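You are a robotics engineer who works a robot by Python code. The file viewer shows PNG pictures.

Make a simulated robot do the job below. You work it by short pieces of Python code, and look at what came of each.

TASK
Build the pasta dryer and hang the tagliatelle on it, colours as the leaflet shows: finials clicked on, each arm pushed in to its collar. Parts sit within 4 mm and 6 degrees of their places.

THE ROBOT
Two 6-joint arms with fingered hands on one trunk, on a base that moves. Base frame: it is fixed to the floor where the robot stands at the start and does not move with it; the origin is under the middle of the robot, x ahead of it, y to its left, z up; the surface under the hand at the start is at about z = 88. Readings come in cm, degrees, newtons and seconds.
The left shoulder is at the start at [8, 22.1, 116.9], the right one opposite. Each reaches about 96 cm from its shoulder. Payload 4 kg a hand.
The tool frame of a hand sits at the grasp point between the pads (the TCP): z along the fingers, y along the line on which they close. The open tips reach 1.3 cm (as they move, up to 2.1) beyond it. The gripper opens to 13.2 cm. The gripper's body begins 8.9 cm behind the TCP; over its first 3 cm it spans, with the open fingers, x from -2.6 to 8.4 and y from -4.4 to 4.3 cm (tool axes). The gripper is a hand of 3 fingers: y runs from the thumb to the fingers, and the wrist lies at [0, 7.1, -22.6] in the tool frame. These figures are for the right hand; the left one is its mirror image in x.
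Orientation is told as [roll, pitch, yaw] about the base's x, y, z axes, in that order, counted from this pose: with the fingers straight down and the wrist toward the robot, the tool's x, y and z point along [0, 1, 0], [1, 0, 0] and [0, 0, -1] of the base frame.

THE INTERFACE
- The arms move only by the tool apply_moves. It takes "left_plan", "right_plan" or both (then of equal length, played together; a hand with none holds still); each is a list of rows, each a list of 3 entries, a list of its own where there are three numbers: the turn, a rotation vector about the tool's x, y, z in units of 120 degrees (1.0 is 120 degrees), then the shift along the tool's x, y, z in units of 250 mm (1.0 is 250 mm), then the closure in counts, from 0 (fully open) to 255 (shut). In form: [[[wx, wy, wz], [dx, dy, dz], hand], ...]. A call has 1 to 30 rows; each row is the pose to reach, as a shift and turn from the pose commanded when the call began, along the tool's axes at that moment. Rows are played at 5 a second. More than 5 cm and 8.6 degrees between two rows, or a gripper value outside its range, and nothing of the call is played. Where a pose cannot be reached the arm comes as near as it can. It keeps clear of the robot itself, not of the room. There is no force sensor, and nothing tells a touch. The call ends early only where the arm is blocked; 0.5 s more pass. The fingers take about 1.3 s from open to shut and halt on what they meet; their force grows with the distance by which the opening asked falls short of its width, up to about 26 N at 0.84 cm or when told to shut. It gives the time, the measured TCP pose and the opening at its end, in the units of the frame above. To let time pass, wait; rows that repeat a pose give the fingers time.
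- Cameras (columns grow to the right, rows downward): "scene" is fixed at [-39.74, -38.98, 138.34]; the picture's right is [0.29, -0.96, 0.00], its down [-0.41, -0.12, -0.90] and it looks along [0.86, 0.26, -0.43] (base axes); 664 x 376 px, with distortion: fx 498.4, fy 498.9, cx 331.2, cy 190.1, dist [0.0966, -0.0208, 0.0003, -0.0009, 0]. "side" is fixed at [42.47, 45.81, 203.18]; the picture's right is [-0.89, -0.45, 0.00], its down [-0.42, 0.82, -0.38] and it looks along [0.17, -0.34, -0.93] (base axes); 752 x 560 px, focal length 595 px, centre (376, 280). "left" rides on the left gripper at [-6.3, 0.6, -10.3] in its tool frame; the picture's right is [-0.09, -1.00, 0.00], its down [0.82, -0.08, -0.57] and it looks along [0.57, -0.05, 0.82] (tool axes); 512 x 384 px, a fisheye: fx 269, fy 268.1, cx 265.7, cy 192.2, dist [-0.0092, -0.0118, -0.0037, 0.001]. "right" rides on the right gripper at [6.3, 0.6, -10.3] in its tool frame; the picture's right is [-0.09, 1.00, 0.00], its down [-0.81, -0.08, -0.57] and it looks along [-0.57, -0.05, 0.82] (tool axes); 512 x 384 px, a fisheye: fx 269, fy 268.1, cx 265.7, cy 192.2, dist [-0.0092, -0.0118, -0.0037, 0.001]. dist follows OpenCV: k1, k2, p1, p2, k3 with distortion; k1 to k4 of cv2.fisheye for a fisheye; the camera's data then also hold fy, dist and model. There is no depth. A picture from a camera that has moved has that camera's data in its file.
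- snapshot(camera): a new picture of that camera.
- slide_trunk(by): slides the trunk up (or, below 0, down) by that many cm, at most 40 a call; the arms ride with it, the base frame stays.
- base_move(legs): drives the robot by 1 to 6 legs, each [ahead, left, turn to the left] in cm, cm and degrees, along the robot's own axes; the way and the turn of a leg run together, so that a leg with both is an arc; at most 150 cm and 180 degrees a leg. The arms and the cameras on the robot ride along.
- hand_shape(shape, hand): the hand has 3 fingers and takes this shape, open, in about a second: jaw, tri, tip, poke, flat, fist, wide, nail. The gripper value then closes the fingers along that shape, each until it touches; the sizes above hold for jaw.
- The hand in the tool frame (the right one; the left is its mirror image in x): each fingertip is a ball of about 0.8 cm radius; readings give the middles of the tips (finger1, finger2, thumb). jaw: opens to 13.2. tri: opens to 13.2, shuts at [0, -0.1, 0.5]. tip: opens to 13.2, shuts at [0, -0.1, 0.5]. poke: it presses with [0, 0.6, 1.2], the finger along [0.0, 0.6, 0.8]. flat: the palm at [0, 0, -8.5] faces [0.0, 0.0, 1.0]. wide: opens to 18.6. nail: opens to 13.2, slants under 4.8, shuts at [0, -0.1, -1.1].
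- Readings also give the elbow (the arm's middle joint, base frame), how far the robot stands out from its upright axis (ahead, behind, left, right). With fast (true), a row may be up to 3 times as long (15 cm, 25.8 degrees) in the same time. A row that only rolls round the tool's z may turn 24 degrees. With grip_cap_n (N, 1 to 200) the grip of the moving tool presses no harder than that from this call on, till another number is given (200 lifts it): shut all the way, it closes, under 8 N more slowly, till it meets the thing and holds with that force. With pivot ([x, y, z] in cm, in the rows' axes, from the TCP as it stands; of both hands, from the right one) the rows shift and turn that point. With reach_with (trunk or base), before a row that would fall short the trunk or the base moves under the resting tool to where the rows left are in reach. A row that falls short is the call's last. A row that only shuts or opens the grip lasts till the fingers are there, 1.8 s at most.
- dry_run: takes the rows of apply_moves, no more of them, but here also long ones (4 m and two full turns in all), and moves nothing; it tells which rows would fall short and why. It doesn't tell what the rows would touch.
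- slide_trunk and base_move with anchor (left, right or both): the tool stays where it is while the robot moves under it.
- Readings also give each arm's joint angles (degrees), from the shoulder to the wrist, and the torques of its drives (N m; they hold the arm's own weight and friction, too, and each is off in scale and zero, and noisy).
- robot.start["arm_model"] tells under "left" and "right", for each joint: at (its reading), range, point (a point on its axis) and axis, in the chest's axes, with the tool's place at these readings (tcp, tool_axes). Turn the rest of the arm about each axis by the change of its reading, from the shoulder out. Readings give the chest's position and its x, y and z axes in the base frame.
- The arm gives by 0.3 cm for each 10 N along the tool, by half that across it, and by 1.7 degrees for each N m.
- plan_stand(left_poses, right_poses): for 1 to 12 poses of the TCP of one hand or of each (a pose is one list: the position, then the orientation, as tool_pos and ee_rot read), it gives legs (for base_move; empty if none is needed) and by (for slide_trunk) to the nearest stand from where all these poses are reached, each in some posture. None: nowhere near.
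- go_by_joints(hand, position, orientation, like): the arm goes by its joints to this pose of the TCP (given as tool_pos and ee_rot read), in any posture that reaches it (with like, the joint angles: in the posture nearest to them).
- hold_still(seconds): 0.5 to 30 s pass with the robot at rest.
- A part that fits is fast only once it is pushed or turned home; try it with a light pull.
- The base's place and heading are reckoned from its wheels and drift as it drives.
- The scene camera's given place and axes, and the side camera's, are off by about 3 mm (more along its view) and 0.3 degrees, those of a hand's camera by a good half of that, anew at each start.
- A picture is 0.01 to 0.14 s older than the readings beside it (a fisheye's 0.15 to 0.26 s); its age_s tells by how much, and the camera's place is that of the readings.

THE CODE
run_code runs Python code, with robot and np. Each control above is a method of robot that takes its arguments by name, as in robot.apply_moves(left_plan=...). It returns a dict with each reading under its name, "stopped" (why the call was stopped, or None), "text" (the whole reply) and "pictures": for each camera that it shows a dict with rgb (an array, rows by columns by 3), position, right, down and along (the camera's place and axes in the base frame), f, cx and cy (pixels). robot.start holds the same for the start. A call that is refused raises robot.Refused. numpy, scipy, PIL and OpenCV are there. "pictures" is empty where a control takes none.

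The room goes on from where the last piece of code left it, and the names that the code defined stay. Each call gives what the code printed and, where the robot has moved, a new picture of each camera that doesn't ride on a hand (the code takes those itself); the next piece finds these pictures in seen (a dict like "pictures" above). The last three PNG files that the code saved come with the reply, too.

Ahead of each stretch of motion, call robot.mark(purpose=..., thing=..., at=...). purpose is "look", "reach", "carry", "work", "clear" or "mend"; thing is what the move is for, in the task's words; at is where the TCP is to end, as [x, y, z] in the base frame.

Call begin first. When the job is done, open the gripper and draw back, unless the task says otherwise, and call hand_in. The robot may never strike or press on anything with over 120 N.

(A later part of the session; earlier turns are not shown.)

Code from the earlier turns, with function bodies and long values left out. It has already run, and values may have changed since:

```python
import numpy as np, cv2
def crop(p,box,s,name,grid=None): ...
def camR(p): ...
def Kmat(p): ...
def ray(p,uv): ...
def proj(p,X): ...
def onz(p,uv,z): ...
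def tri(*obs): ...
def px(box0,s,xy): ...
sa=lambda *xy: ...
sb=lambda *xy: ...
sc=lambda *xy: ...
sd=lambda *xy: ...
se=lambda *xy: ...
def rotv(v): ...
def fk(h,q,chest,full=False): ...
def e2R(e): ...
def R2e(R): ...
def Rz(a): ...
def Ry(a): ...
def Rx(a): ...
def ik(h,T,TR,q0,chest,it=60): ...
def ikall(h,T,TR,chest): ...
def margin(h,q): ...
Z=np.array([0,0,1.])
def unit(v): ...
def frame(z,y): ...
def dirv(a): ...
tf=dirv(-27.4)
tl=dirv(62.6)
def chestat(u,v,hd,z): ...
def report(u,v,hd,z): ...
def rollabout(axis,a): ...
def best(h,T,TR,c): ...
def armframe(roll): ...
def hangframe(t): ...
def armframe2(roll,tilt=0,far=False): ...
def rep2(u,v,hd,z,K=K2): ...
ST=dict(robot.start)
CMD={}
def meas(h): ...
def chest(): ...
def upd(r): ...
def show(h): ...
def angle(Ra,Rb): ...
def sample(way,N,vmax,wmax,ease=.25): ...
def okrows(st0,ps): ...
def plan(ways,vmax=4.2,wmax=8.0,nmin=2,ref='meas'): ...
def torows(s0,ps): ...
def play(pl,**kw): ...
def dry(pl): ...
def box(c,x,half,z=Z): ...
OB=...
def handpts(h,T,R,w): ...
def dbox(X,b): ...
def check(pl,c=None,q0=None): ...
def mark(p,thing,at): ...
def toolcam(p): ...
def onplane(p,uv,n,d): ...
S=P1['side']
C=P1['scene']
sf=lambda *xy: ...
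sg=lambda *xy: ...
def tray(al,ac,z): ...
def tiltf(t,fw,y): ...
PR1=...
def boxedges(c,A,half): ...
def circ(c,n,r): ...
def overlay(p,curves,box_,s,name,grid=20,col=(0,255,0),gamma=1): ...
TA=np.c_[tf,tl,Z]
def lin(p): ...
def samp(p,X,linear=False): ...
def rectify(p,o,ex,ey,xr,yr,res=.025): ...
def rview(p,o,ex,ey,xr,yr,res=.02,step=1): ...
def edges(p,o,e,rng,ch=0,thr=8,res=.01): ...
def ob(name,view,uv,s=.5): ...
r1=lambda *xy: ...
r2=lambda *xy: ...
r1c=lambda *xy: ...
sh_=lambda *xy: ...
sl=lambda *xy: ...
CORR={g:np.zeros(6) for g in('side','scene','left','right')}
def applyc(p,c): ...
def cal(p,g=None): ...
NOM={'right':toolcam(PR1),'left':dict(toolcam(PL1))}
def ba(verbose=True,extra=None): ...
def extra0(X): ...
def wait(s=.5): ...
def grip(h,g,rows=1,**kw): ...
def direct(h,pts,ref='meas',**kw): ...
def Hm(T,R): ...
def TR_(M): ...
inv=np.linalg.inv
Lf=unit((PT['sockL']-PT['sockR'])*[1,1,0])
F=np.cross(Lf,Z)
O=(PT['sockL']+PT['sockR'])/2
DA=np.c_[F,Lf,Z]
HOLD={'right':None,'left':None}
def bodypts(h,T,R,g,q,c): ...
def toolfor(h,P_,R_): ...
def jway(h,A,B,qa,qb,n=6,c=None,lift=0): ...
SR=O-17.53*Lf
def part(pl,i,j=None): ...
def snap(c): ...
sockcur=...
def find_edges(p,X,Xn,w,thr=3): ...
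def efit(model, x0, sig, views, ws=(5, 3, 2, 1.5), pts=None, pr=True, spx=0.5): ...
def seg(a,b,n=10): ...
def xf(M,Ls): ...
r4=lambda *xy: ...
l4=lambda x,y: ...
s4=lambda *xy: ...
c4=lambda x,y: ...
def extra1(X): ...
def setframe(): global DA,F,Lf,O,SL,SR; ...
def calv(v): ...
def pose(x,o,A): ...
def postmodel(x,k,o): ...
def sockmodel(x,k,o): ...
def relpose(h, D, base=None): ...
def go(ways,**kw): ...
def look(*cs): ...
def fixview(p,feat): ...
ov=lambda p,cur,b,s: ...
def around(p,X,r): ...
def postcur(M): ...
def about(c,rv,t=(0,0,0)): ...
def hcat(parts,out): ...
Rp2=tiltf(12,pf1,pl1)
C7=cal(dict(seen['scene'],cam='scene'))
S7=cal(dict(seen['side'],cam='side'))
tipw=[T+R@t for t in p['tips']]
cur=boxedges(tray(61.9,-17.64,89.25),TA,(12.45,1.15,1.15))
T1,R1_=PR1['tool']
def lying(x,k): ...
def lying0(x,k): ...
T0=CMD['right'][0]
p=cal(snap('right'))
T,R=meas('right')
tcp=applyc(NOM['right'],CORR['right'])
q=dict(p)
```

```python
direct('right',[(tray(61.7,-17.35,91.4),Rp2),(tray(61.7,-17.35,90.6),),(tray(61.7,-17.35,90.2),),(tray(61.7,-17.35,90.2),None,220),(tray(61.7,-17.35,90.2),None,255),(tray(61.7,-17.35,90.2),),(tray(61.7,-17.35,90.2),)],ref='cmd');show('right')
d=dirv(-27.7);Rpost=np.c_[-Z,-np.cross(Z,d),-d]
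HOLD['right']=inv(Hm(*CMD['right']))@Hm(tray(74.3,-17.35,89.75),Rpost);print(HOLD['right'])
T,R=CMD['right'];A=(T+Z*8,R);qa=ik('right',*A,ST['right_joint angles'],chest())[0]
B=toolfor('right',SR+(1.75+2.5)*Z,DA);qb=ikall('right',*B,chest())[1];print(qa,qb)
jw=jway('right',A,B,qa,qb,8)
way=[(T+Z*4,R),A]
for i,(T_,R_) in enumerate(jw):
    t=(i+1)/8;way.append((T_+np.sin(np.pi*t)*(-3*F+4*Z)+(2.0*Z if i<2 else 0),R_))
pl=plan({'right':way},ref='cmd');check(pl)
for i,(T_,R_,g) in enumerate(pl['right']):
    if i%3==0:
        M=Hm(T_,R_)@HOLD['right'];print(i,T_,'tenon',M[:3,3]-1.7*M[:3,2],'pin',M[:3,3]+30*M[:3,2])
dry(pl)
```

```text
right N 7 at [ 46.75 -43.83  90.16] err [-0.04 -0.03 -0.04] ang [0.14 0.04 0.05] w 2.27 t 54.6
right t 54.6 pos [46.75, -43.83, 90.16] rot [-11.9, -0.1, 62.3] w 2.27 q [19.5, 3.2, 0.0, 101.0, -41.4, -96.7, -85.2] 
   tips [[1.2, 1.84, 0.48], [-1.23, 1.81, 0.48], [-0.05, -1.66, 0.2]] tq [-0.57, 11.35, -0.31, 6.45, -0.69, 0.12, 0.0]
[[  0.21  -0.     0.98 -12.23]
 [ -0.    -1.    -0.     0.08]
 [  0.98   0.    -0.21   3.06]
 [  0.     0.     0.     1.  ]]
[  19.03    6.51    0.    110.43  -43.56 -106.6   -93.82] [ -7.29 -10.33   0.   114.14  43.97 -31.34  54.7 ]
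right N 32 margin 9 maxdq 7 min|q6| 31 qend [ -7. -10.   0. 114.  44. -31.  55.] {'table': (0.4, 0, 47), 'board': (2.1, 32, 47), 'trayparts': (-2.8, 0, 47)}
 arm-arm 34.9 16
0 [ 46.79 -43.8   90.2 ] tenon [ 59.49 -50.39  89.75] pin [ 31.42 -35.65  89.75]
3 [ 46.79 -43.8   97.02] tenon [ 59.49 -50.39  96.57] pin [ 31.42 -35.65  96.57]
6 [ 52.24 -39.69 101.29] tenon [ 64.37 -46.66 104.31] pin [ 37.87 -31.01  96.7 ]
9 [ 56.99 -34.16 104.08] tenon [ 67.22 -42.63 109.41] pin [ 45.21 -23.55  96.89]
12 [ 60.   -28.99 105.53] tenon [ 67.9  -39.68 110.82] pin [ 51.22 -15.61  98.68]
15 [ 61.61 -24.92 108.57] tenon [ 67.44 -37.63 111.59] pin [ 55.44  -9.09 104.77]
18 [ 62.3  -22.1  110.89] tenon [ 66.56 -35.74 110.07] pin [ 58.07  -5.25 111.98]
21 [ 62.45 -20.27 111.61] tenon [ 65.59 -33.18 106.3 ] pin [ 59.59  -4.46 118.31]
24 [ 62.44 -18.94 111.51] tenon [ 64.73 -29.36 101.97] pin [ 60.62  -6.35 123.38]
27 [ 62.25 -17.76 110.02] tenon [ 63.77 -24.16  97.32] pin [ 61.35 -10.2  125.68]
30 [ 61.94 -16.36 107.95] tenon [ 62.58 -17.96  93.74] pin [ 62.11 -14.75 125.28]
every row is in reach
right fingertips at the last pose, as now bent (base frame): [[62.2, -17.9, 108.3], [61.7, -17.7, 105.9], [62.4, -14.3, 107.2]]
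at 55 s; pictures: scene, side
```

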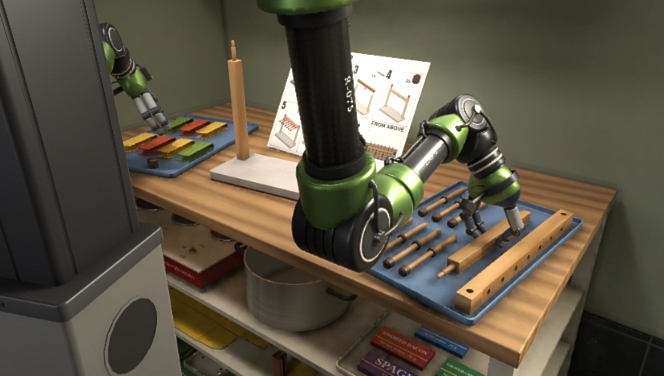

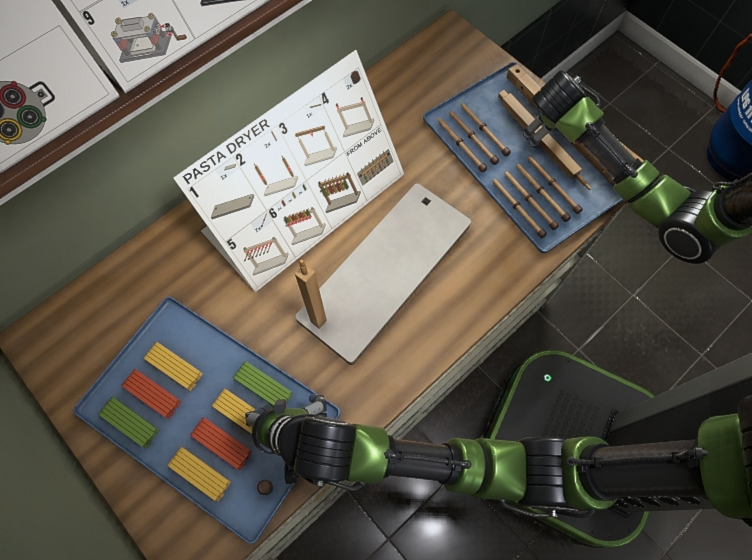

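```python
mark('carry','second post',B[0])
play(part(pl,0,3));play(part(pl,3));show('right')
V8=look('right','side','scene','left')
def boardlines(x):
    f0,f1,l0,l1,z,yaw=x[:6];M=Hm(O+z*Z,DA@Rz(yaw))
    return lambda nm,a,b,n=10:xf(M,[{'front':seg((f0,a,0),(f0,b,0),n),'back':seg((f1,a,0),(f1,b,0),n),'right':seg((a,l0,0),(b,l0,0),n),'left':seg((a,l1,0),(b,l1,0),n)}[nm]])[0]
def boardmodel(x,k):
    L=boardlines(x)
    if k in'SC': return [L('front',-18,18,20),L('back',-18,18,20),L('right',-9,3),L('left',-9,3)]
    if k=='R': return [L('left',-5,3),L('back',10,15),L('back',-10,2)]
    if k=='L': return [L('left',-3,3),L('back',8,18)]
xb=efit(boardmodel,[-10.6,4.4,-20.1,20.1,0,0],[.3,.3,.3,.3,.03,.1],{'S':cal(S,'side'),'C':cal(C,'scene'),'R':calv('R4'),'L':calv('L4')},ws=(3,2,1.5))
M=Hm(*CMD['right'])@HOLD['right'];BL=boardlines(xb)
bc=[BL('front',-19,19,40),BL('back',-19,19,40),BL('right',-10,4),BL('left',-10,4)]
overlay(V8['R'],postcur(M)+sockcur(SR,.765)+bc,(0,0,512,384),2.5,'a.png')
hcat([ov(V8['S'],postcur(M)+sockcur(SR,.765),(395,110,475,220),8),ov(V8['C'],postcur(M)+sockcur(SR,.765),(330,10,410,200),4.6)],'b.png')
```

```text
right N 3 at [ 47.02 -43.84  97.04] err [ 0.23 -0.04  0.02] ang [ 0.09 -0.05  0.05] w 2.27 t 55.8
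right N 29 at [ 61.79 -15.85 107.24] err [-0.04  0.08  0.02] ang [-0.03  0.11  0.07] w 2.27 t 62.0
right t 62.0 pos [61.79, -15.85, 107.24] rot [77.9, 0.0, -101.8] w 2.27 q [-7.0, -10.9, 0.0, 114.9, 44.4, -31.7, 54.4] 
   tips [[1.2, 1.85, 0.37], [-1.14, 1.74, 0.37], [0.04, -1.72, 0.37]] tq [-0.65, 7.12, -0.36, 7.12, 0.24, 0.91, -0.34]
fit [-10.555, 4.553, -20.038, 20.043, -0.029, -0.015]
 sd [0.043, 0.026, 0.042, 0.019, 0.021, 0.072]
   S [-0.0, 0.1, 0.1, 0.1]
   C [0.1, -0.0, -0.1, -0.0]
   R [-0.0, -0.1, 0.1]
   L [0.0, 0.1]
at 62 s; pictures: scene, side, a.png, b.png
```

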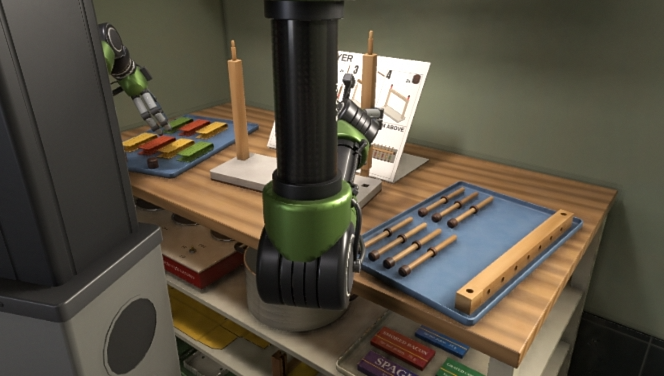

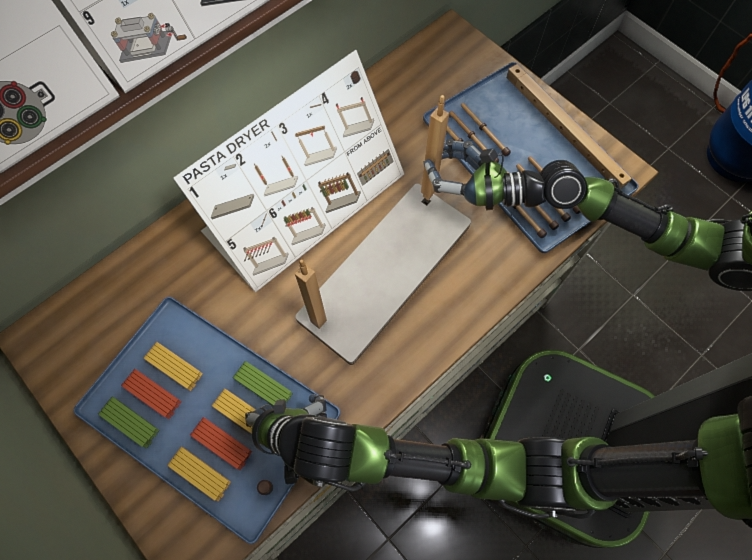

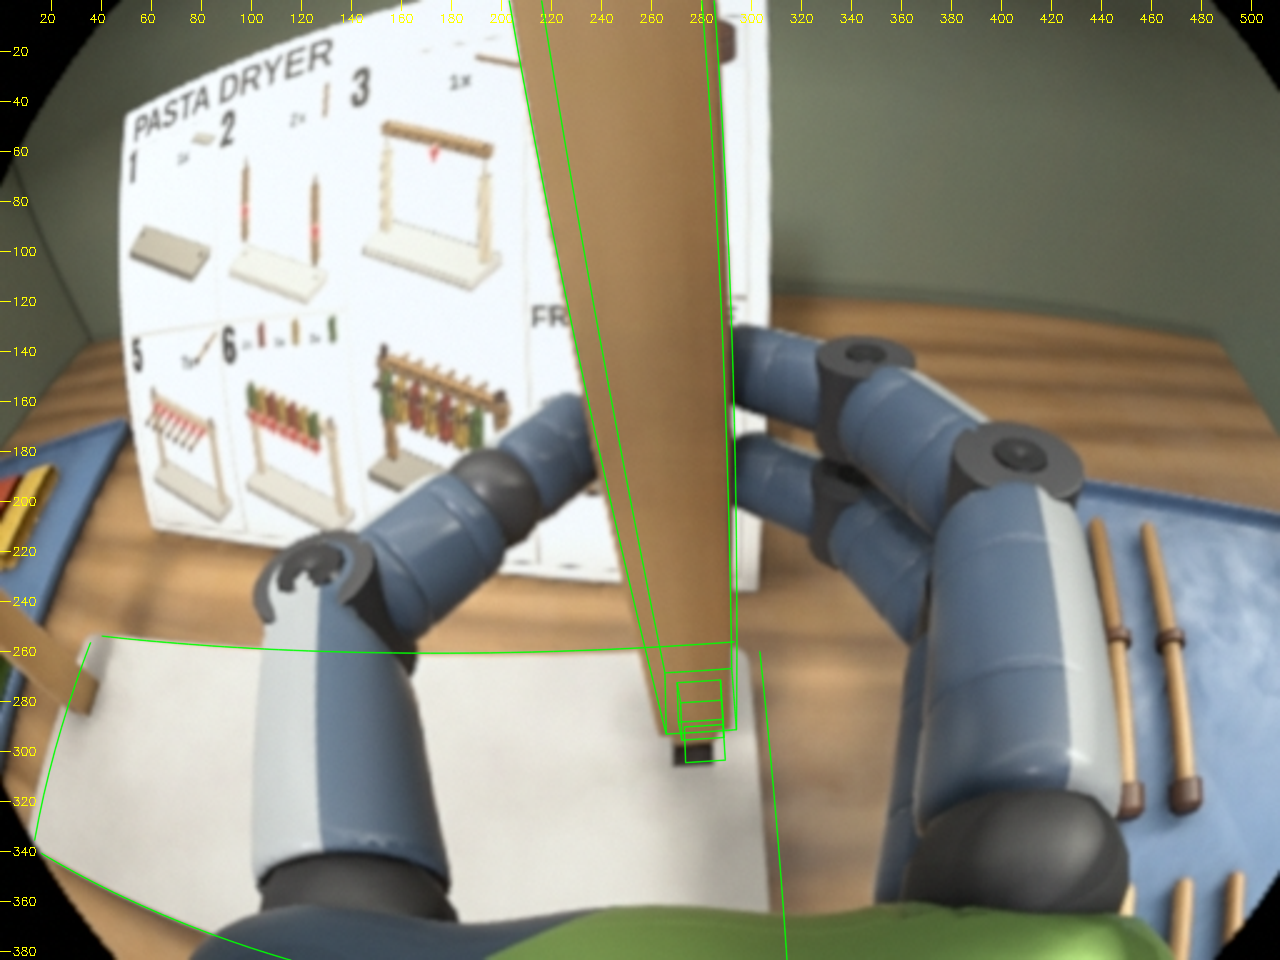

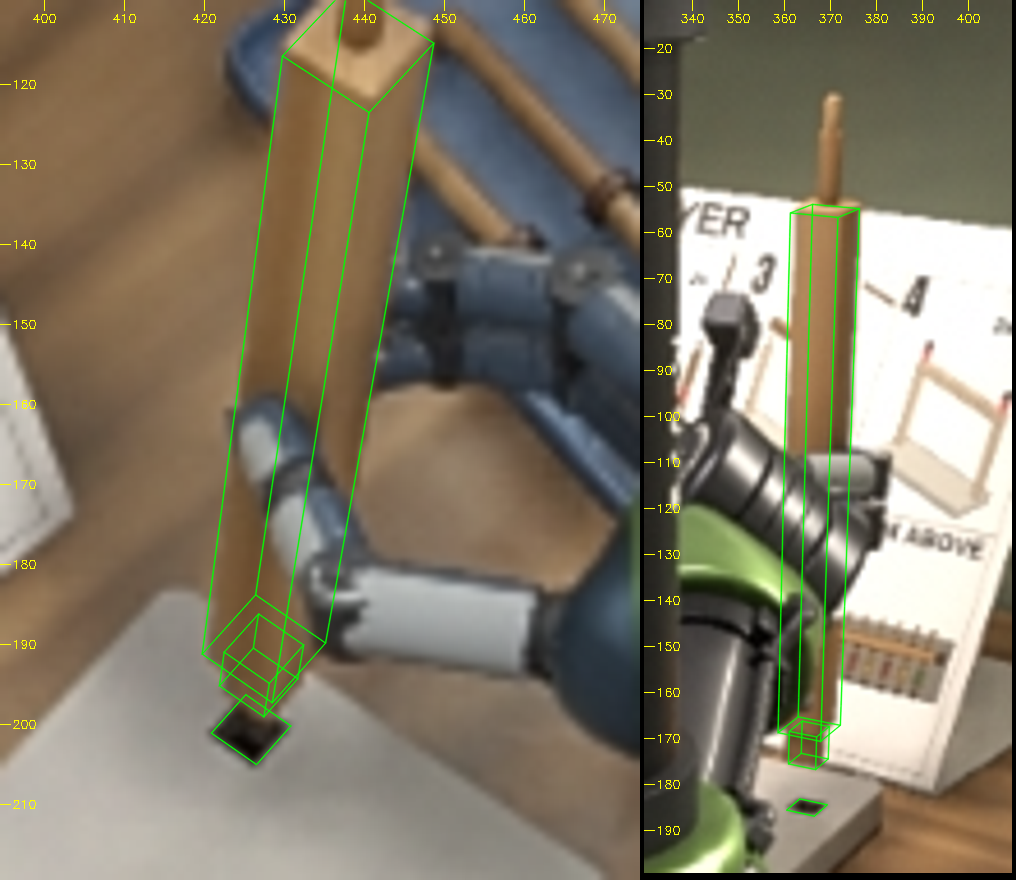

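```python
def movecam(p,D):
    q=dict(p);q['position']=D[:3,:3]@p['position']+D[:3,3]
    for k in('right','down','along'): q[k]=D[:3,:3]@p[k]
    return q
def refview(p,lines,ws=(7,4,2,1.5),sig=(.15,.25),pr=True):
    c=p['position'];Dm=lambda x:about(c,x[3:6],x[:3])
    x=efit(lambda x,k:xf(Dm(x),lines),np.zeros(6),[sig[0]]*3+[sig[1]]*3,{'v':p},ws=ws,pr=pr)
    return movecam(p,inv(Dm(x)))
w=.765
sockR_front=xf(Hm(SR,DA),[seg((-w,-w*.6,0),(-w,w*.6,0),5),seg((-w*.8,w,0),(-w*.2,w,0),4),seg((-w*.8,-w,0),(-w*.3,-w,0),4)])
p=refview(V8['R'],[BL('right',-6,3),BL('back',-15,-10),BL('back',1,17),BL('front',5,18)],pr=True)
p=refview(p,[BL('right',-6,3),BL('back',-15,-10),BL('back',1,17),BL('front',5,18)]+sockR_front,ws=(2,1.5));V8['R']=p
def postmodelR(x,k,o):
    w,wt,lt,L=x[6]/2,x[7]/2,x[8],x[9];M=pose(x,o,DA)
    if k=='R': E=[seg((-w,w,.5),(-w,w,9)),seg((-w,w,14.5),(-w,w,20)),seg((-w,-w,.5),(-w,-w,9)),seg((-w,-w,16),(-w,-w,20)),seg((-wt,-wt*.7,-lt),(-wt,wt*.7,-lt),5),seg((-w,w*.95,0),(-w,w*.7,0),3)]
    if k=='S': E=[seg((w,w,15),(w,w,L-1)),seg((w,w,.5),(w,w,9)),seg((-w,w,15),(-w,w,L-1)),seg((-w,-w,15),(-w,-w,L-1)),seg((-w*.7,w,L),(w*.7,w,L),4),seg((-w,-w*.7,L),(-w,w*.7,L),4),seg((w*.7,w,0),(-w*.7,w,0),4),seg((-w,w*.7,0),(-w,-w*.5,0),4)]
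    if k=='C': E=[seg((-w,w,15),(-w,w,L-1)),seg((w,-w,15),(w,-w,L-1)),seg((w,-w,.5),(w,-w,5),5),seg((-w,-w*.7,L),(-w,w*.7,L),4),seg((-wt,wt*.6,-lt),(-wt,-wt*.6,-lt),4)]
    return xf(M,E)
V8v={k:V8[k] for k in'RSC'}
xp=efit(lambda x,k:postmodelR(x,k,SR),[0,0,4.5,0,0,0,2.305,1.48,1.75,24.84],[.3,.3,.3,1,1,1,.015,.02,.05,.1],V8v,ws=(3,2,1.5))
M=pose(xp,SR,DA);print('tenon end',DA.T@(M[:3,3]-xp[8]*M[:3,2]-SR))
hcat([ov(V8['R'],postcur(M)[12:]+sockcur(SR,.765),around(V8['R'],SR+Z,32),10),ov(V8['C'],postcur(M)[12:]+sockcur(SR,.765),around(V8['C'],SR+2*Z,20),16)],'a.png')
```

```text
fit [0.033, 0.239, -0.166, 0.632, 0.024, -0.202]
 sd [0.109, 0.224, 0.184, 0.401, 0.209, 0.19]
   v [0.0, 0.1, -0.0, -0.1]
fit [0.003, -0.008, -0.014, 0.015, 0.005, -0.012]
 sd [0.085, 0.082, 0.09, 0.161, 0.19, 0.081]
   v [0.0, 0.0, -0.0, -0.1, 0.0, 0.1, -0.2]
fit [-0.046, -0.239, 4.41, -0.64, 0.164, 0.296, 2.305, 1.482, 1.805, 25.134]
 sd [0.031, 0.024, 0.094, 0.091, 0.111, 0.794, 0.012, 0.02, 0.078, 0.108]
   R [-0.0, 1.0, -0.1, None, -0.0, 0.4]
   S [-0.0, -0.0, -0.0, 0.0, 0.1, 0.0, -0.6, -0.7]
   C [-0.6, 0.1, 1.1, -0.2, -0.2]
tenon end [-0.05 -0.26  2.61]
at 62 s; pictures: a.png
```

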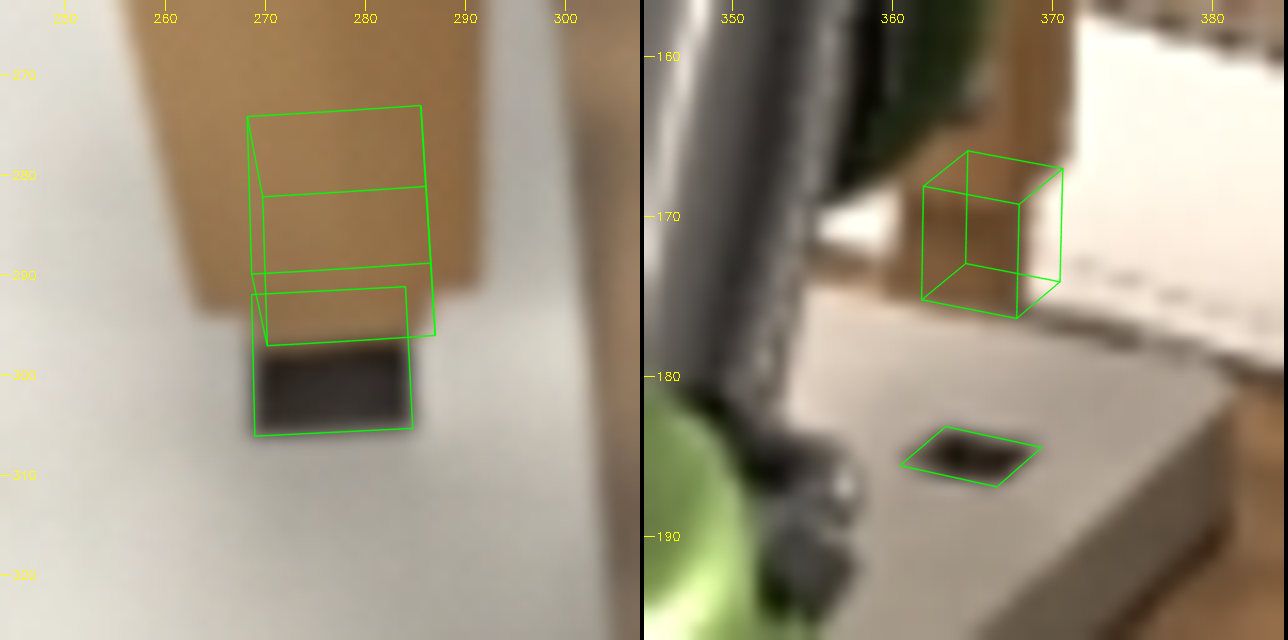

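```python
def jointfit(obj,x0,sig,views,static,ws=(5,3,2,1.5),csig=(.15,.25),pr=True):
    hv=[k for k in views if k in static];n=len(x0)
    Dm=lambda x,k:(lambda c:about(views[k]['position'],c[3:],c[:3]))(x[n+6*hv.index(k):n+6*hv.index(k)+6])
    def model(x,k):
        L=obj(x[:n],k)
        return xf(Dm(x,k),L+static[k]) if k in hv else L
    x=efit(model,np.r_[x0,np.zeros(6*len(hv))],np.r_[sig,([csig[0]]*3+[csig[1]]*3)*len(hv)],views,ws=ws,pr=pr)
    return x[:n],{k:(movecam(views[k],inv(Dm(x,k))) if k in hv else views[k]) for k in views}
stR=[BL('right',-6,3),BL('back',-15,-10),BL('back',1,17),BL('front',5,18)]
V8v={'R':cal(snap('right')),'S':V8['S'],'C':V8['C']}
xp,Vf=jointfit(lambda x,k:postmodelR(x,k,SR),[0,0,4.5,0,0,0,2.305,1.48,1.75,24.9],[.3,.3,.3,1,1,1,.015,.02,.05,.15],V8v,{'R':stR},ws=({'R':7,'S':2.5,'C':2.5},{'R':4,'S':2,'C':2},2,1.5))
xp,Vf=jointfit(lambda x,k:postmodelR(x,k,SR),xp,[.3,.3,.3,1,1,1,.015,.02,.05,.15],Vf,{'R':stR+sockR_front},ws=(2,1.5))
M=pose(xp,SR,DA);print('tenon end',DA.T@(M[:3,3]-xp[8]*M[:3,2]-SR))
hcat([ov(Vf['R'],postcur(M)+sockcur(SR,.765),around(Vf['R'],SR+Z,32),10),ov(Vf['C'],postcur(M)+sockcur(SR,.765),around(Vf['C'],SR+2*Z,20),16)],'a.png')
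```

```text
fit [-0.086, -0.15, 4.424, -0.295, 0.319, 0.891, 2.316, 1.482, 1.803, 25.075, 0.033, 0.03, -0.33, 0.97, -0.144, -0.02]
 sd [0.04, 0.028, 0.1, 0.097, 0.127, 1.03, 0.013, 0.02, 0.086, 0.112, 0.067, 0.043, 0.105, 0.092, 0.174, 0.097]
   R [0.1, 0.1, -0.1, -0.0, -0.0, 0.7, 0.2, 0.2, 0.1, -0.1]
   S [-0.0, -0.1, 0.1, -0.0, 0.2, 0.1, -0.8, -0.6]
   C [-0.5, 0.2, 0.8, -0.3, -0.2]
fit [-0.058, -0.152, 4.412, -0.32, 0.263, 1.295, 2.318, 1.483, 1.825, 25.101, -0.007, 0.007, -0.003, 0.025, 0.016, -0.037]
 sd [0.034, 0.024, 0.076, 0.087, 0.113, 0.84, 0.011, 0.02, 0.053, 0.085, 0.057, 0.039, 0.079, 0.079, 0.138, 0.074]
   R [0.1, 0.1, -0.1, 0.0, -0.0, 0.7, 0.0, 0.0, 0.1, -0.1, 0.2, 0.2, -0.1]
   S [-0.0, -0.2, 0.1, -0.1, 0.2, 0.1, -0.9, -0.7]
   C [-0.5, 0.2, 0.9, -0.2, -0.1]
tenon end [-0.07 -0.16  2.59]
at 62 s; pictures: a.png
```

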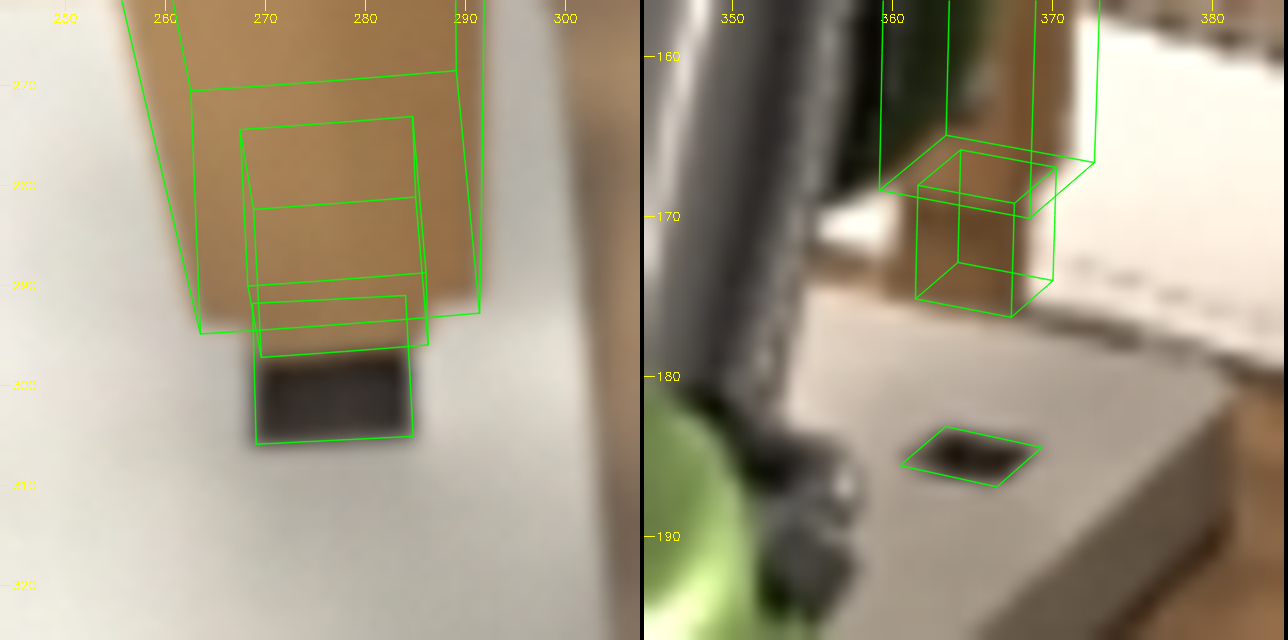

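```python
D=about(SR+2.6*Z,.3*F-.25*Lf-.4*Z,.06*F+.09*Lf-2.2*Z);B=relpose('right',D)
go({'right':[B]},vmax=1,nmin=4);wait(.5);show('right')
V9=look('right','side','scene')
xp,Vf=jointfit(lambda x,k:postmodelR(x,k,SR),[0,0,2.25,0,0,0,2.31,1.48,1.8,25.0],[.3,.3,.3,1,1,1,.015,.02,.05,.15],V9,{'R':stR},ws=({'R':7,'S':2.5,'C':2.5},{'R':4,'S':2,'C':2},2,1.5))
M=pose(xp,SR,DA);print('tenon end',DA.T@(M[:3,3]-xp[8]*M[:3,2]-SR))
hcat([ov(Vf['R'],[],around(Vf['R'],SR+Z,22),10),ov(Vf['C'],[],around(Vf['C'],SR+1*Z,14),16),ov(Vf['S'],[],around(Vf['S'],SR+1*Z,14),16)],'a.png')
hcat([ov(Vf['R'],sockcur(SR,.765),around(Vf['R'],SR+Z,22),10),ov(Vf['C'],sockcur(SR,.765),around(Vf['C'],SR+1*Z,14),16),ov(Vf['S'],sockcur(SR,.765),around(Vf['S'],SR+1*Z,14),16)],'b.png')
```

```text
right N 4 at [ 61.92 -15.86 104.98] err [ 0.09  0.05 -0.04] ang [ 0.25 -0.01 -0.03] w 2.27 t 63.3
right t 63.8 pos [61.92, -15.85, 104.97] rot [78.2, 0.5, -102.3] w 2.27 q [-7.2, -11.1, 0.0, 111.3, 49.1, -28.3, 49.3] 
   tips [[1.2, 1.85, 0.37], [-1.14, 1.74, 0.37], [0.04, -1.72, 0.37]] tq [-0.66, 7.29, -0.69, 7.5, 0.19, 0.77, -0.27]
fit [-0.109, 0.241, 2.25, 1.048, 0.617, 0.768, 2.322, 1.483, 2.189, 24.936, -0.103, 0.134, -0.239, 0.163, -0.446, -0.045]
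 sd [0.036, 0.025, 0.087, 0.096, 0.116, 0.898, 0.015, 0.02, 0.094, 0.099, 0.082, 0.043, 0.109, 0.094, 0.233, 0.099]
   R [-0.0, 0.1, -0.1, -0.0, 0.1, 0.4, 0.1, 0.1, 0.1, -0.1]
   S [-0.1, -0.1, 0.2, 0.1, 0.1, 0.0, -0.1, -0.5]
   C [-0.4, 0.1, 0.4, -0.4, -0.0]
tenon end [-0.13  0.28  0.06]
at 64 s; pictures: scene, side, a.png, b.png
```

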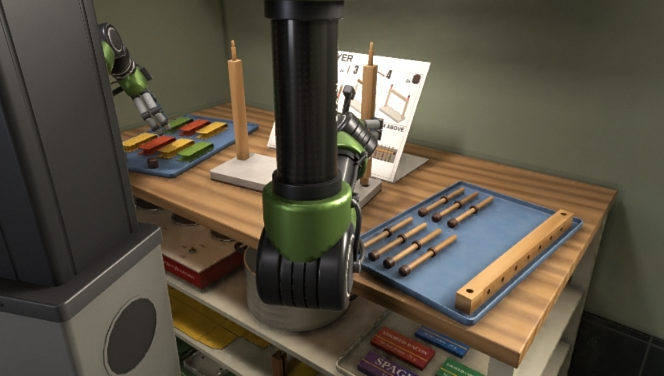

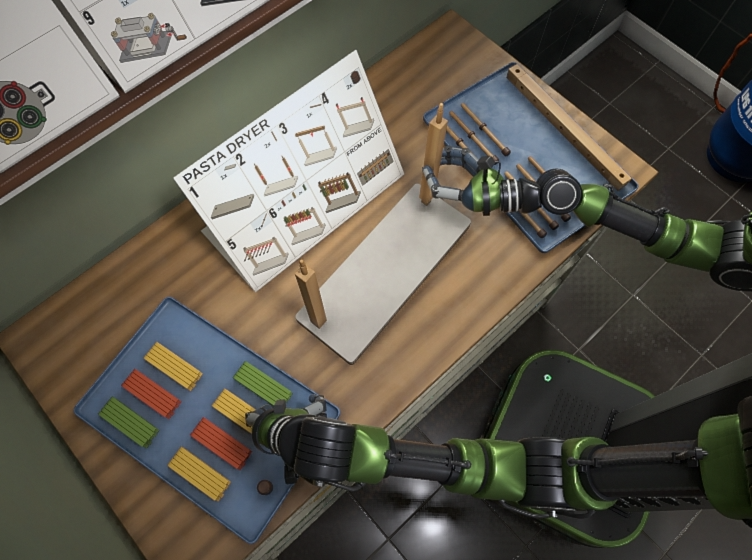

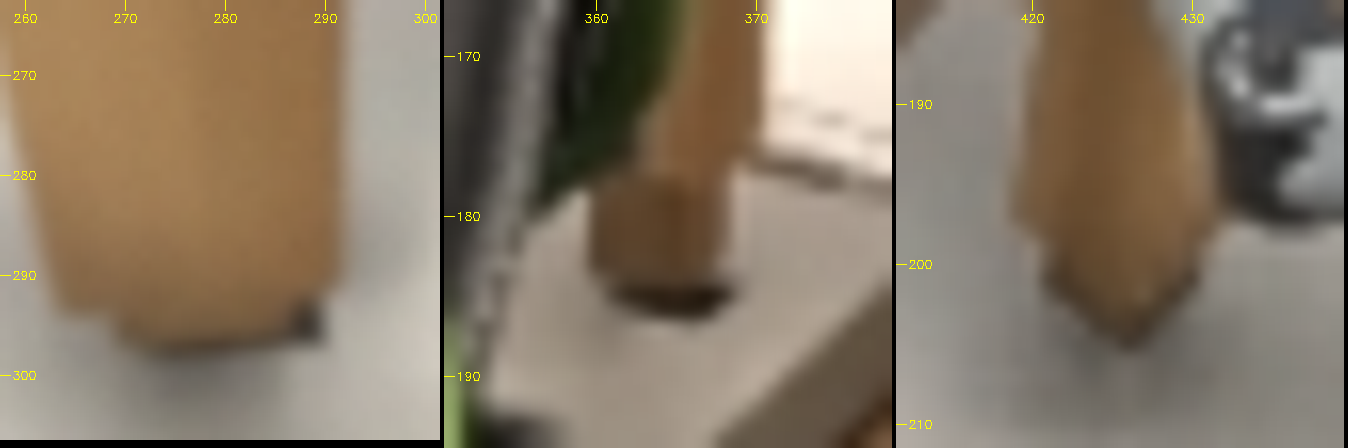

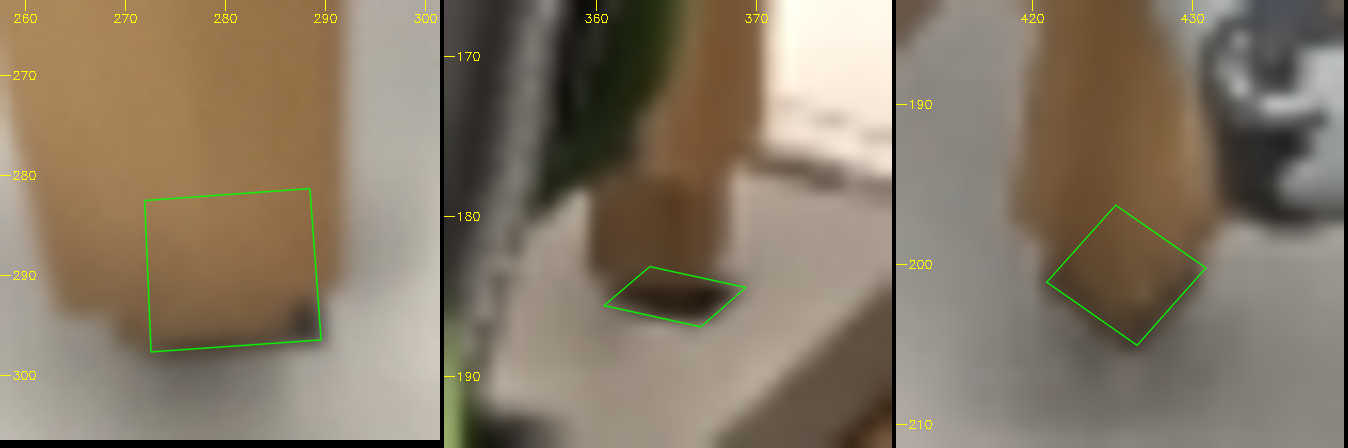

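```python
B=relpose('right',Hm(.15*F-.31*Lf,np.eye(3)))
direct('right',[B,B],ref='cmd');show('right')
def postlook():
    V9=look('right','side','scene')
    xp,Vf=jointfit(lambda x,k:postmodelR(x,k,SR),[0,0,2.25,0.5,0.3,0,2.31,1.48,1.9,24.95],[.3,.3,.3,1,1,1,.015,.02,.05,.15],V9,{'R':stR},ws=({'R':7,'S':2.5,'C':2.5},{'R':4,'S':2,'C':2},2,1.5))
    M=pose(xp,SR,DA);print('tenon end',DA.T@(M[:3,3]-xp[8]*M[:3,2]-SR))
    hcat([ov(Vf['R'],[],around(Vf['R'],SR+Z,22),10),ov(Vf['C'],[],around(Vf['C'],SR+1*Z,14),16),ov(Vf['S'],[],around(Vf['S'],SR+1*Z,14),16)],'a.png')
postlook()
```

```text
right N 2 at [ 61.89 -16.23 104.97] err [-0.03  0.01 -0.05] ang [0.16 0.02 0.07] w 2.28 t 64.3
right t 64.3 pos [61.89, -16.23, 104.97] rot [78.2, 0.5, -102.2] w 2.28 q [-6.6, -11.1, 0.0, 111.3, 49.8, -28.7, 48.6] 
   tips [[1.27, 1.66, 0.44], [-1.14, 1.74, 0.37], [-0.01, -1.85, 0.27]] tq [-0.42, 7.36, -0.47, 7.34, 0.25, 0.69, -0.34]
fit [-0.01, 0.009, 2.342, 0.76, 0.281, 0.066, 2.319, 1.484, 2.367, 24.84, -0.023, -0.041, -0.131, -0.047, -0.327, -0.163]
 sd [0.036, 0.024, 0.093, 0.093, 0.118, 0.75, 0.013, 0.02, 0.091, 0.109, 0.07, 0.041, 0.099, 0.089, 0.2, 0.097]
   R [0.1, 0.1, 0.0, -0.2, 0.0, 0.4, 0.0, -0.0, 0.1, -0.2]
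   S [-0.1, -0.0, 0.2, 0.1, 0.3, 0.1, -0.1, -0.1]
   C [-0.4, 0.0, -0.1, -0.9, 0.0]
tenon end [-0.02  0.04 -0.02]
at 64 s; pictures: scene, side, a.png
```

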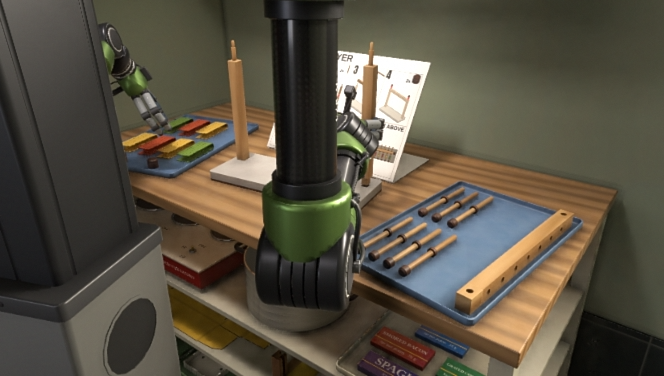

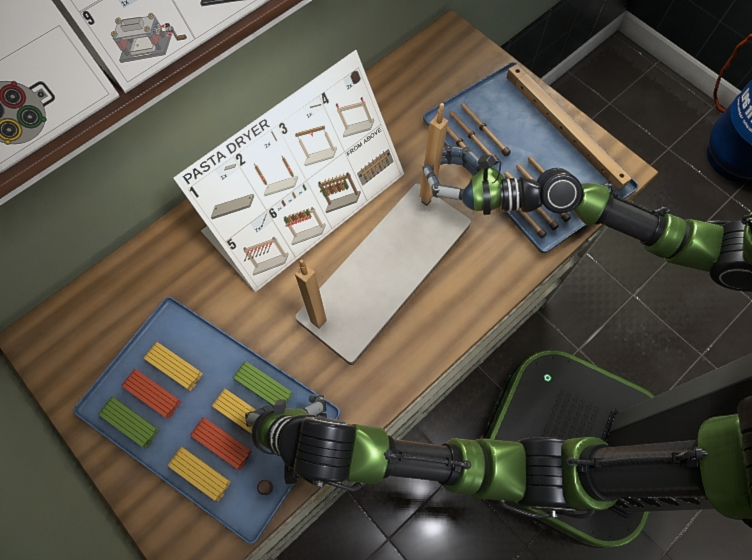

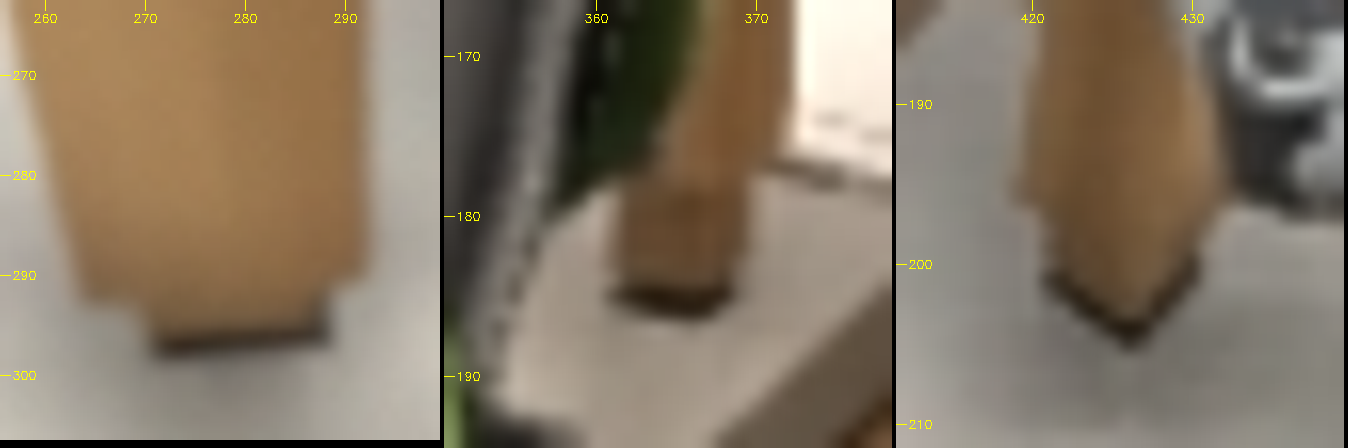

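```python
B=relpose('right',Hm(-.06*Lf,np.eye(3)))
mark('work','second post',B[0]-2.3*Z)
direct('right',[(B[0]-.15*Z,B[1]),(B[0]-.4*Z,),(B[0]-.7*Z,),(B[0]-1.0*Z,)],ref='cmd');show('right')
e=meas('right')[0][2]-CMD['right'][0][2]
if e<.25:
    direct('right',[(B[0]-1.4*Z,B[1]),(B[0]-1.8*Z,),(B[0]-2.2*Z,),(B[0]-2.5*Z,),(B[0]-2.7*Z,)],ref='cmd');show('right')
Vf=look('right','side','scene')
hcat([ov(Vf['R'],[],around(Vf['R'],SR+Z,22),10),ov(Vf['C'],sockcur(SR,1.15),around(Vf['C'],SR+1*Z,14),16),ov(Vf['S'],sockcur(SR,1.15),around(Vf['S'],SR+1*Z,14),16)],'a.png')
```

```text
right N 4 at [ 61.95 -16.22 104.05] err [0.04 0.08 0.03] ang [ 0.25 -0.    0.07] w 2.23 t 65.6
right t 65.6 pos [61.95, -16.22, 104.05] rot [78.2, 0.6, -102.2] w 2.23 q [-6.5, -11.2, 0.0, 109.7, 52.6, -27.8, 45.6] 
   tips [[1.27, 1.66, 0.44], [-1.14, 1.74, 0.37], [-0.01, -1.85, 0.27]] tq [-0.54, 6.68, -0.83, 7.76, 0.14, 0.69, -0.38]
right N 5 at [ 62.05 -16.25 102.83] err [0.14 0.05 0.51] ang [ 0.19 -0.3  -0.03] w 2.27 t 67.0
right t 67.0 pos [62.05, -16.25, 102.83] rot [78.5, 0.6, -102.3] w 2.27 q [-6.5, -11.2, 0.0, 107.2, 57.1, -26.1, 40.4] 
   tips [[1.27, 1.66, 0.44], [-1.14, 1.74, 0.37], [-0.01, -1.85, 0.27]] tq [0.45, 2.81, -0.3, 1.74, 0.13, -0.35, 0.52]
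at 67 s; pictures: scene, side, a.png
```

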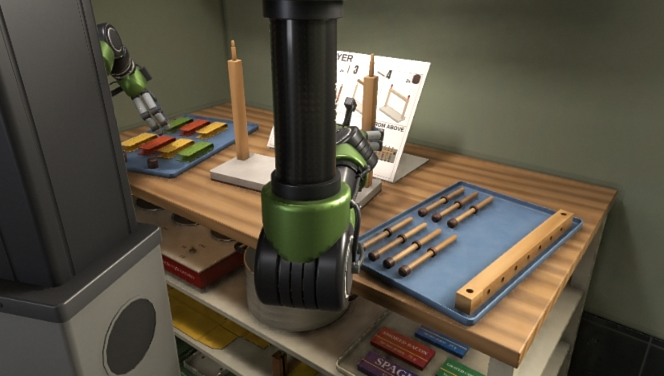

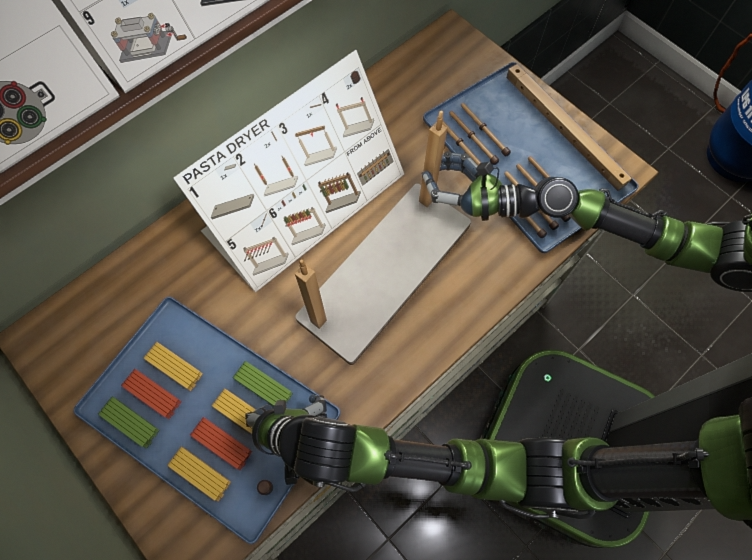

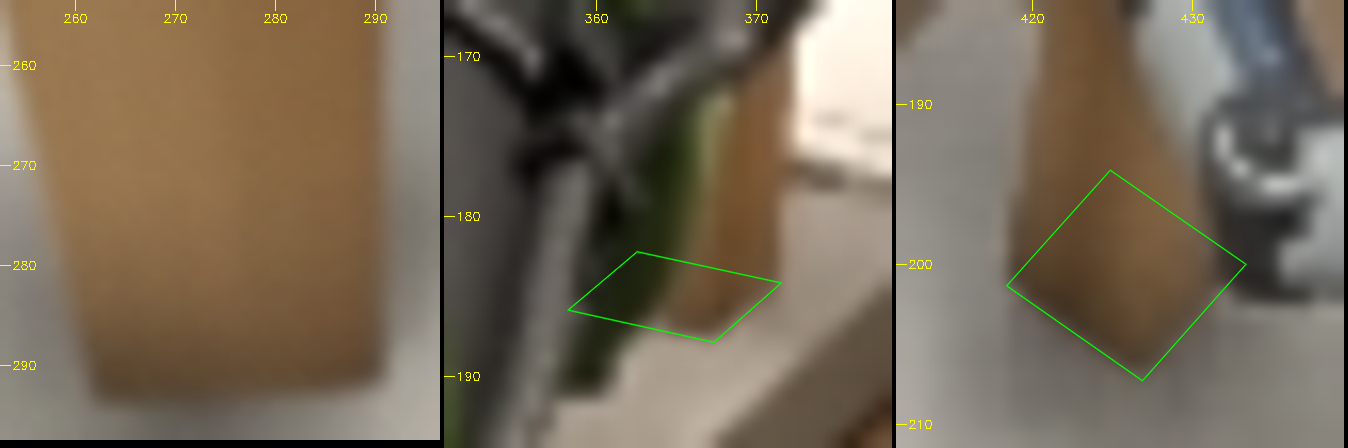

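```python
B=CMD['right']
mark('clear','second post',B[0]-7*F+3*Z)
direct('right',[(B[0]+.3*Z,B[1],235),(B[0]+.45*Z,B[1],200),(B[0]+.45*Z,B[1],178),(B[0]+.45*Z,B[1],178)],ref='cmd')
HOLD['right']=None
OB['postR']=box(SR+14.7*Z,F,(1.15,1.15,14.7))
T,R=CMD['right'];A=(T-5*F+1.5*Z,R);qa=ik('right',*A,ST['right_joint angles'],chest())[0]
Rb=tiltf(12,dirv(-27.6),dirv(62.4));B2=(tray(59.2,-23.9,95.5),Rb);qb=best('right',*B2,chest());print(qa,qb)
jw=jway('right',A,B2,qa,qb,8);way=[(T-2.5*F+.5*Z,R),A]
for i,(T_,R_) in enumerate(jw):
    t=(i+1)/8;way.append((T_+np.sin(np.pi*t)*(-3*F+1*Z)+(1*Z if i==6 else 0),R_,178))
pl=plan({'right':way},ref='cmd');check(pl);dry(pl)
```

```text
right N 4 at [ 62.08 -16.21 102.8 ] err [0.17 0.09 0.03] ang [ 0.18  0.11 -0.03] w 4.09 t 68.5
[-10.08 -18.19   0.   115.66  48.58 -24.43  49.08] [ 28.63   0.79   0.   112.5  -40.31 -98.01 -98.08]
right N 32 margin 17 maxdq 6 min|q6| 25 qend [ 29.   1.   0. 113. -40. -98. -98.] {'trayparts': (2.8, 32, 0), 'postR': (0.6, 1, 2)}
 arm-arm 33.8 3
every row is in reach
right fingertips at the last pose, as now bent (base frame): [[41.9, -45.6, 94.7], [44.1, -46.6, 95.2], [40.4, -51.1, 95.0]]
at 69 s; pictures: scene, side
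```

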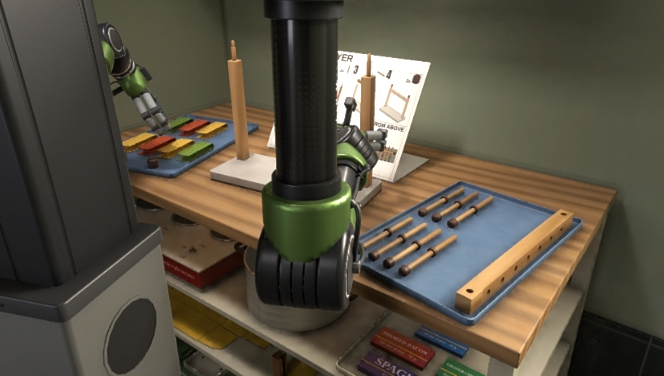

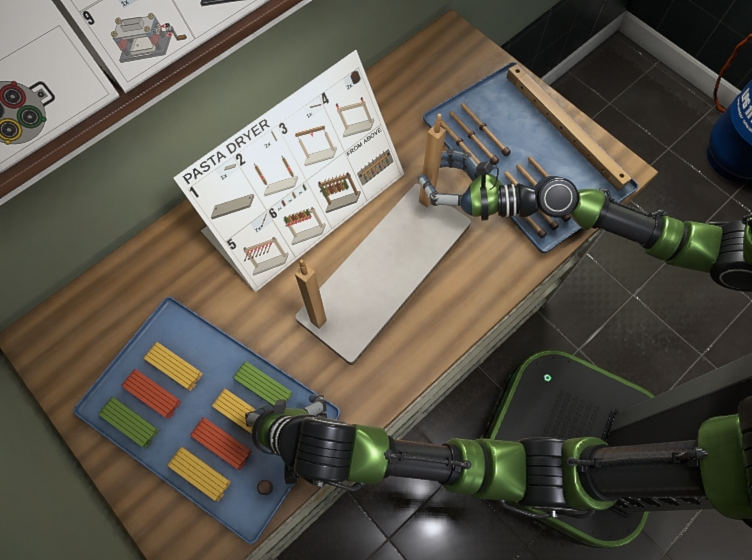

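```python
play(part(pl,0,10));PLF=snap('right')
mark('reach','beam',tray(59.8,-23.9,90.85));play(part(pl,10));show('right')
PR10=snap('right');S10=dict(seen['side'],cam='side')
crop(PLF,(0,0,512,384),2.5,'a.png',20);crop(PR10,(100,40,440,340),3,'b.png',20)
for al in(55,58,68,74): print(al,edges(cal(PR10),tray(al,0,91.4),tl,(-27,-21),thr=14))
T,R=meas('right');print([( round(float((T+R@t)@tl),2),round(float((T+R@t)[2]),2)) for t in PR10['tips']],toolcam(PR10)['position'])
```

```text
right N 10 at [ 58.55 -19.   107.41] err [ 0.19  0.01 -0.14] ang [ 0.12 -0.26  0.05] w 4.14 t 71.1
right N 22 at [ 41.55 -48.52  95.43] err [-0.01 -0.06 -0.07] ang [ 0.18 -0.09  0.1 ] w 4.13 t 76.0
right t 76.0 pos [41.55, -48.52, 95.43] rot [-12.0, -0.2, 62.5] w 4.13 q [29.2, 0.7, 0.0, 112.8, -39.8, -97.7, -98.5] 
   tips [[1.25, 2.77, 0.56], [-1.22, 2.7, 0.56], [0.0, -2.86, 0.46]] tq [-0.81, 10.36, -0.54, 5.76, -0.56, 0.08, -0.06]
55 [(-26.3, -59), (-25.33, 77), (-22.71, -88)]
58 [(-26.31, -61), (-25.32, 56), (-22.71, -98)]
68 [(-26.39, -39), (-25.4, 63), (-22.77, -57)]
74 [(-26.32, -33), (-25.44, 55), (-22.81, -40)]
[(-21.18, 94.63), (-21.26, 95.15), (-26.81, 94.97)] [  6.33   0.47 -10.24]
at 76 s; pictures: scene, side, a.png, b.png
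```

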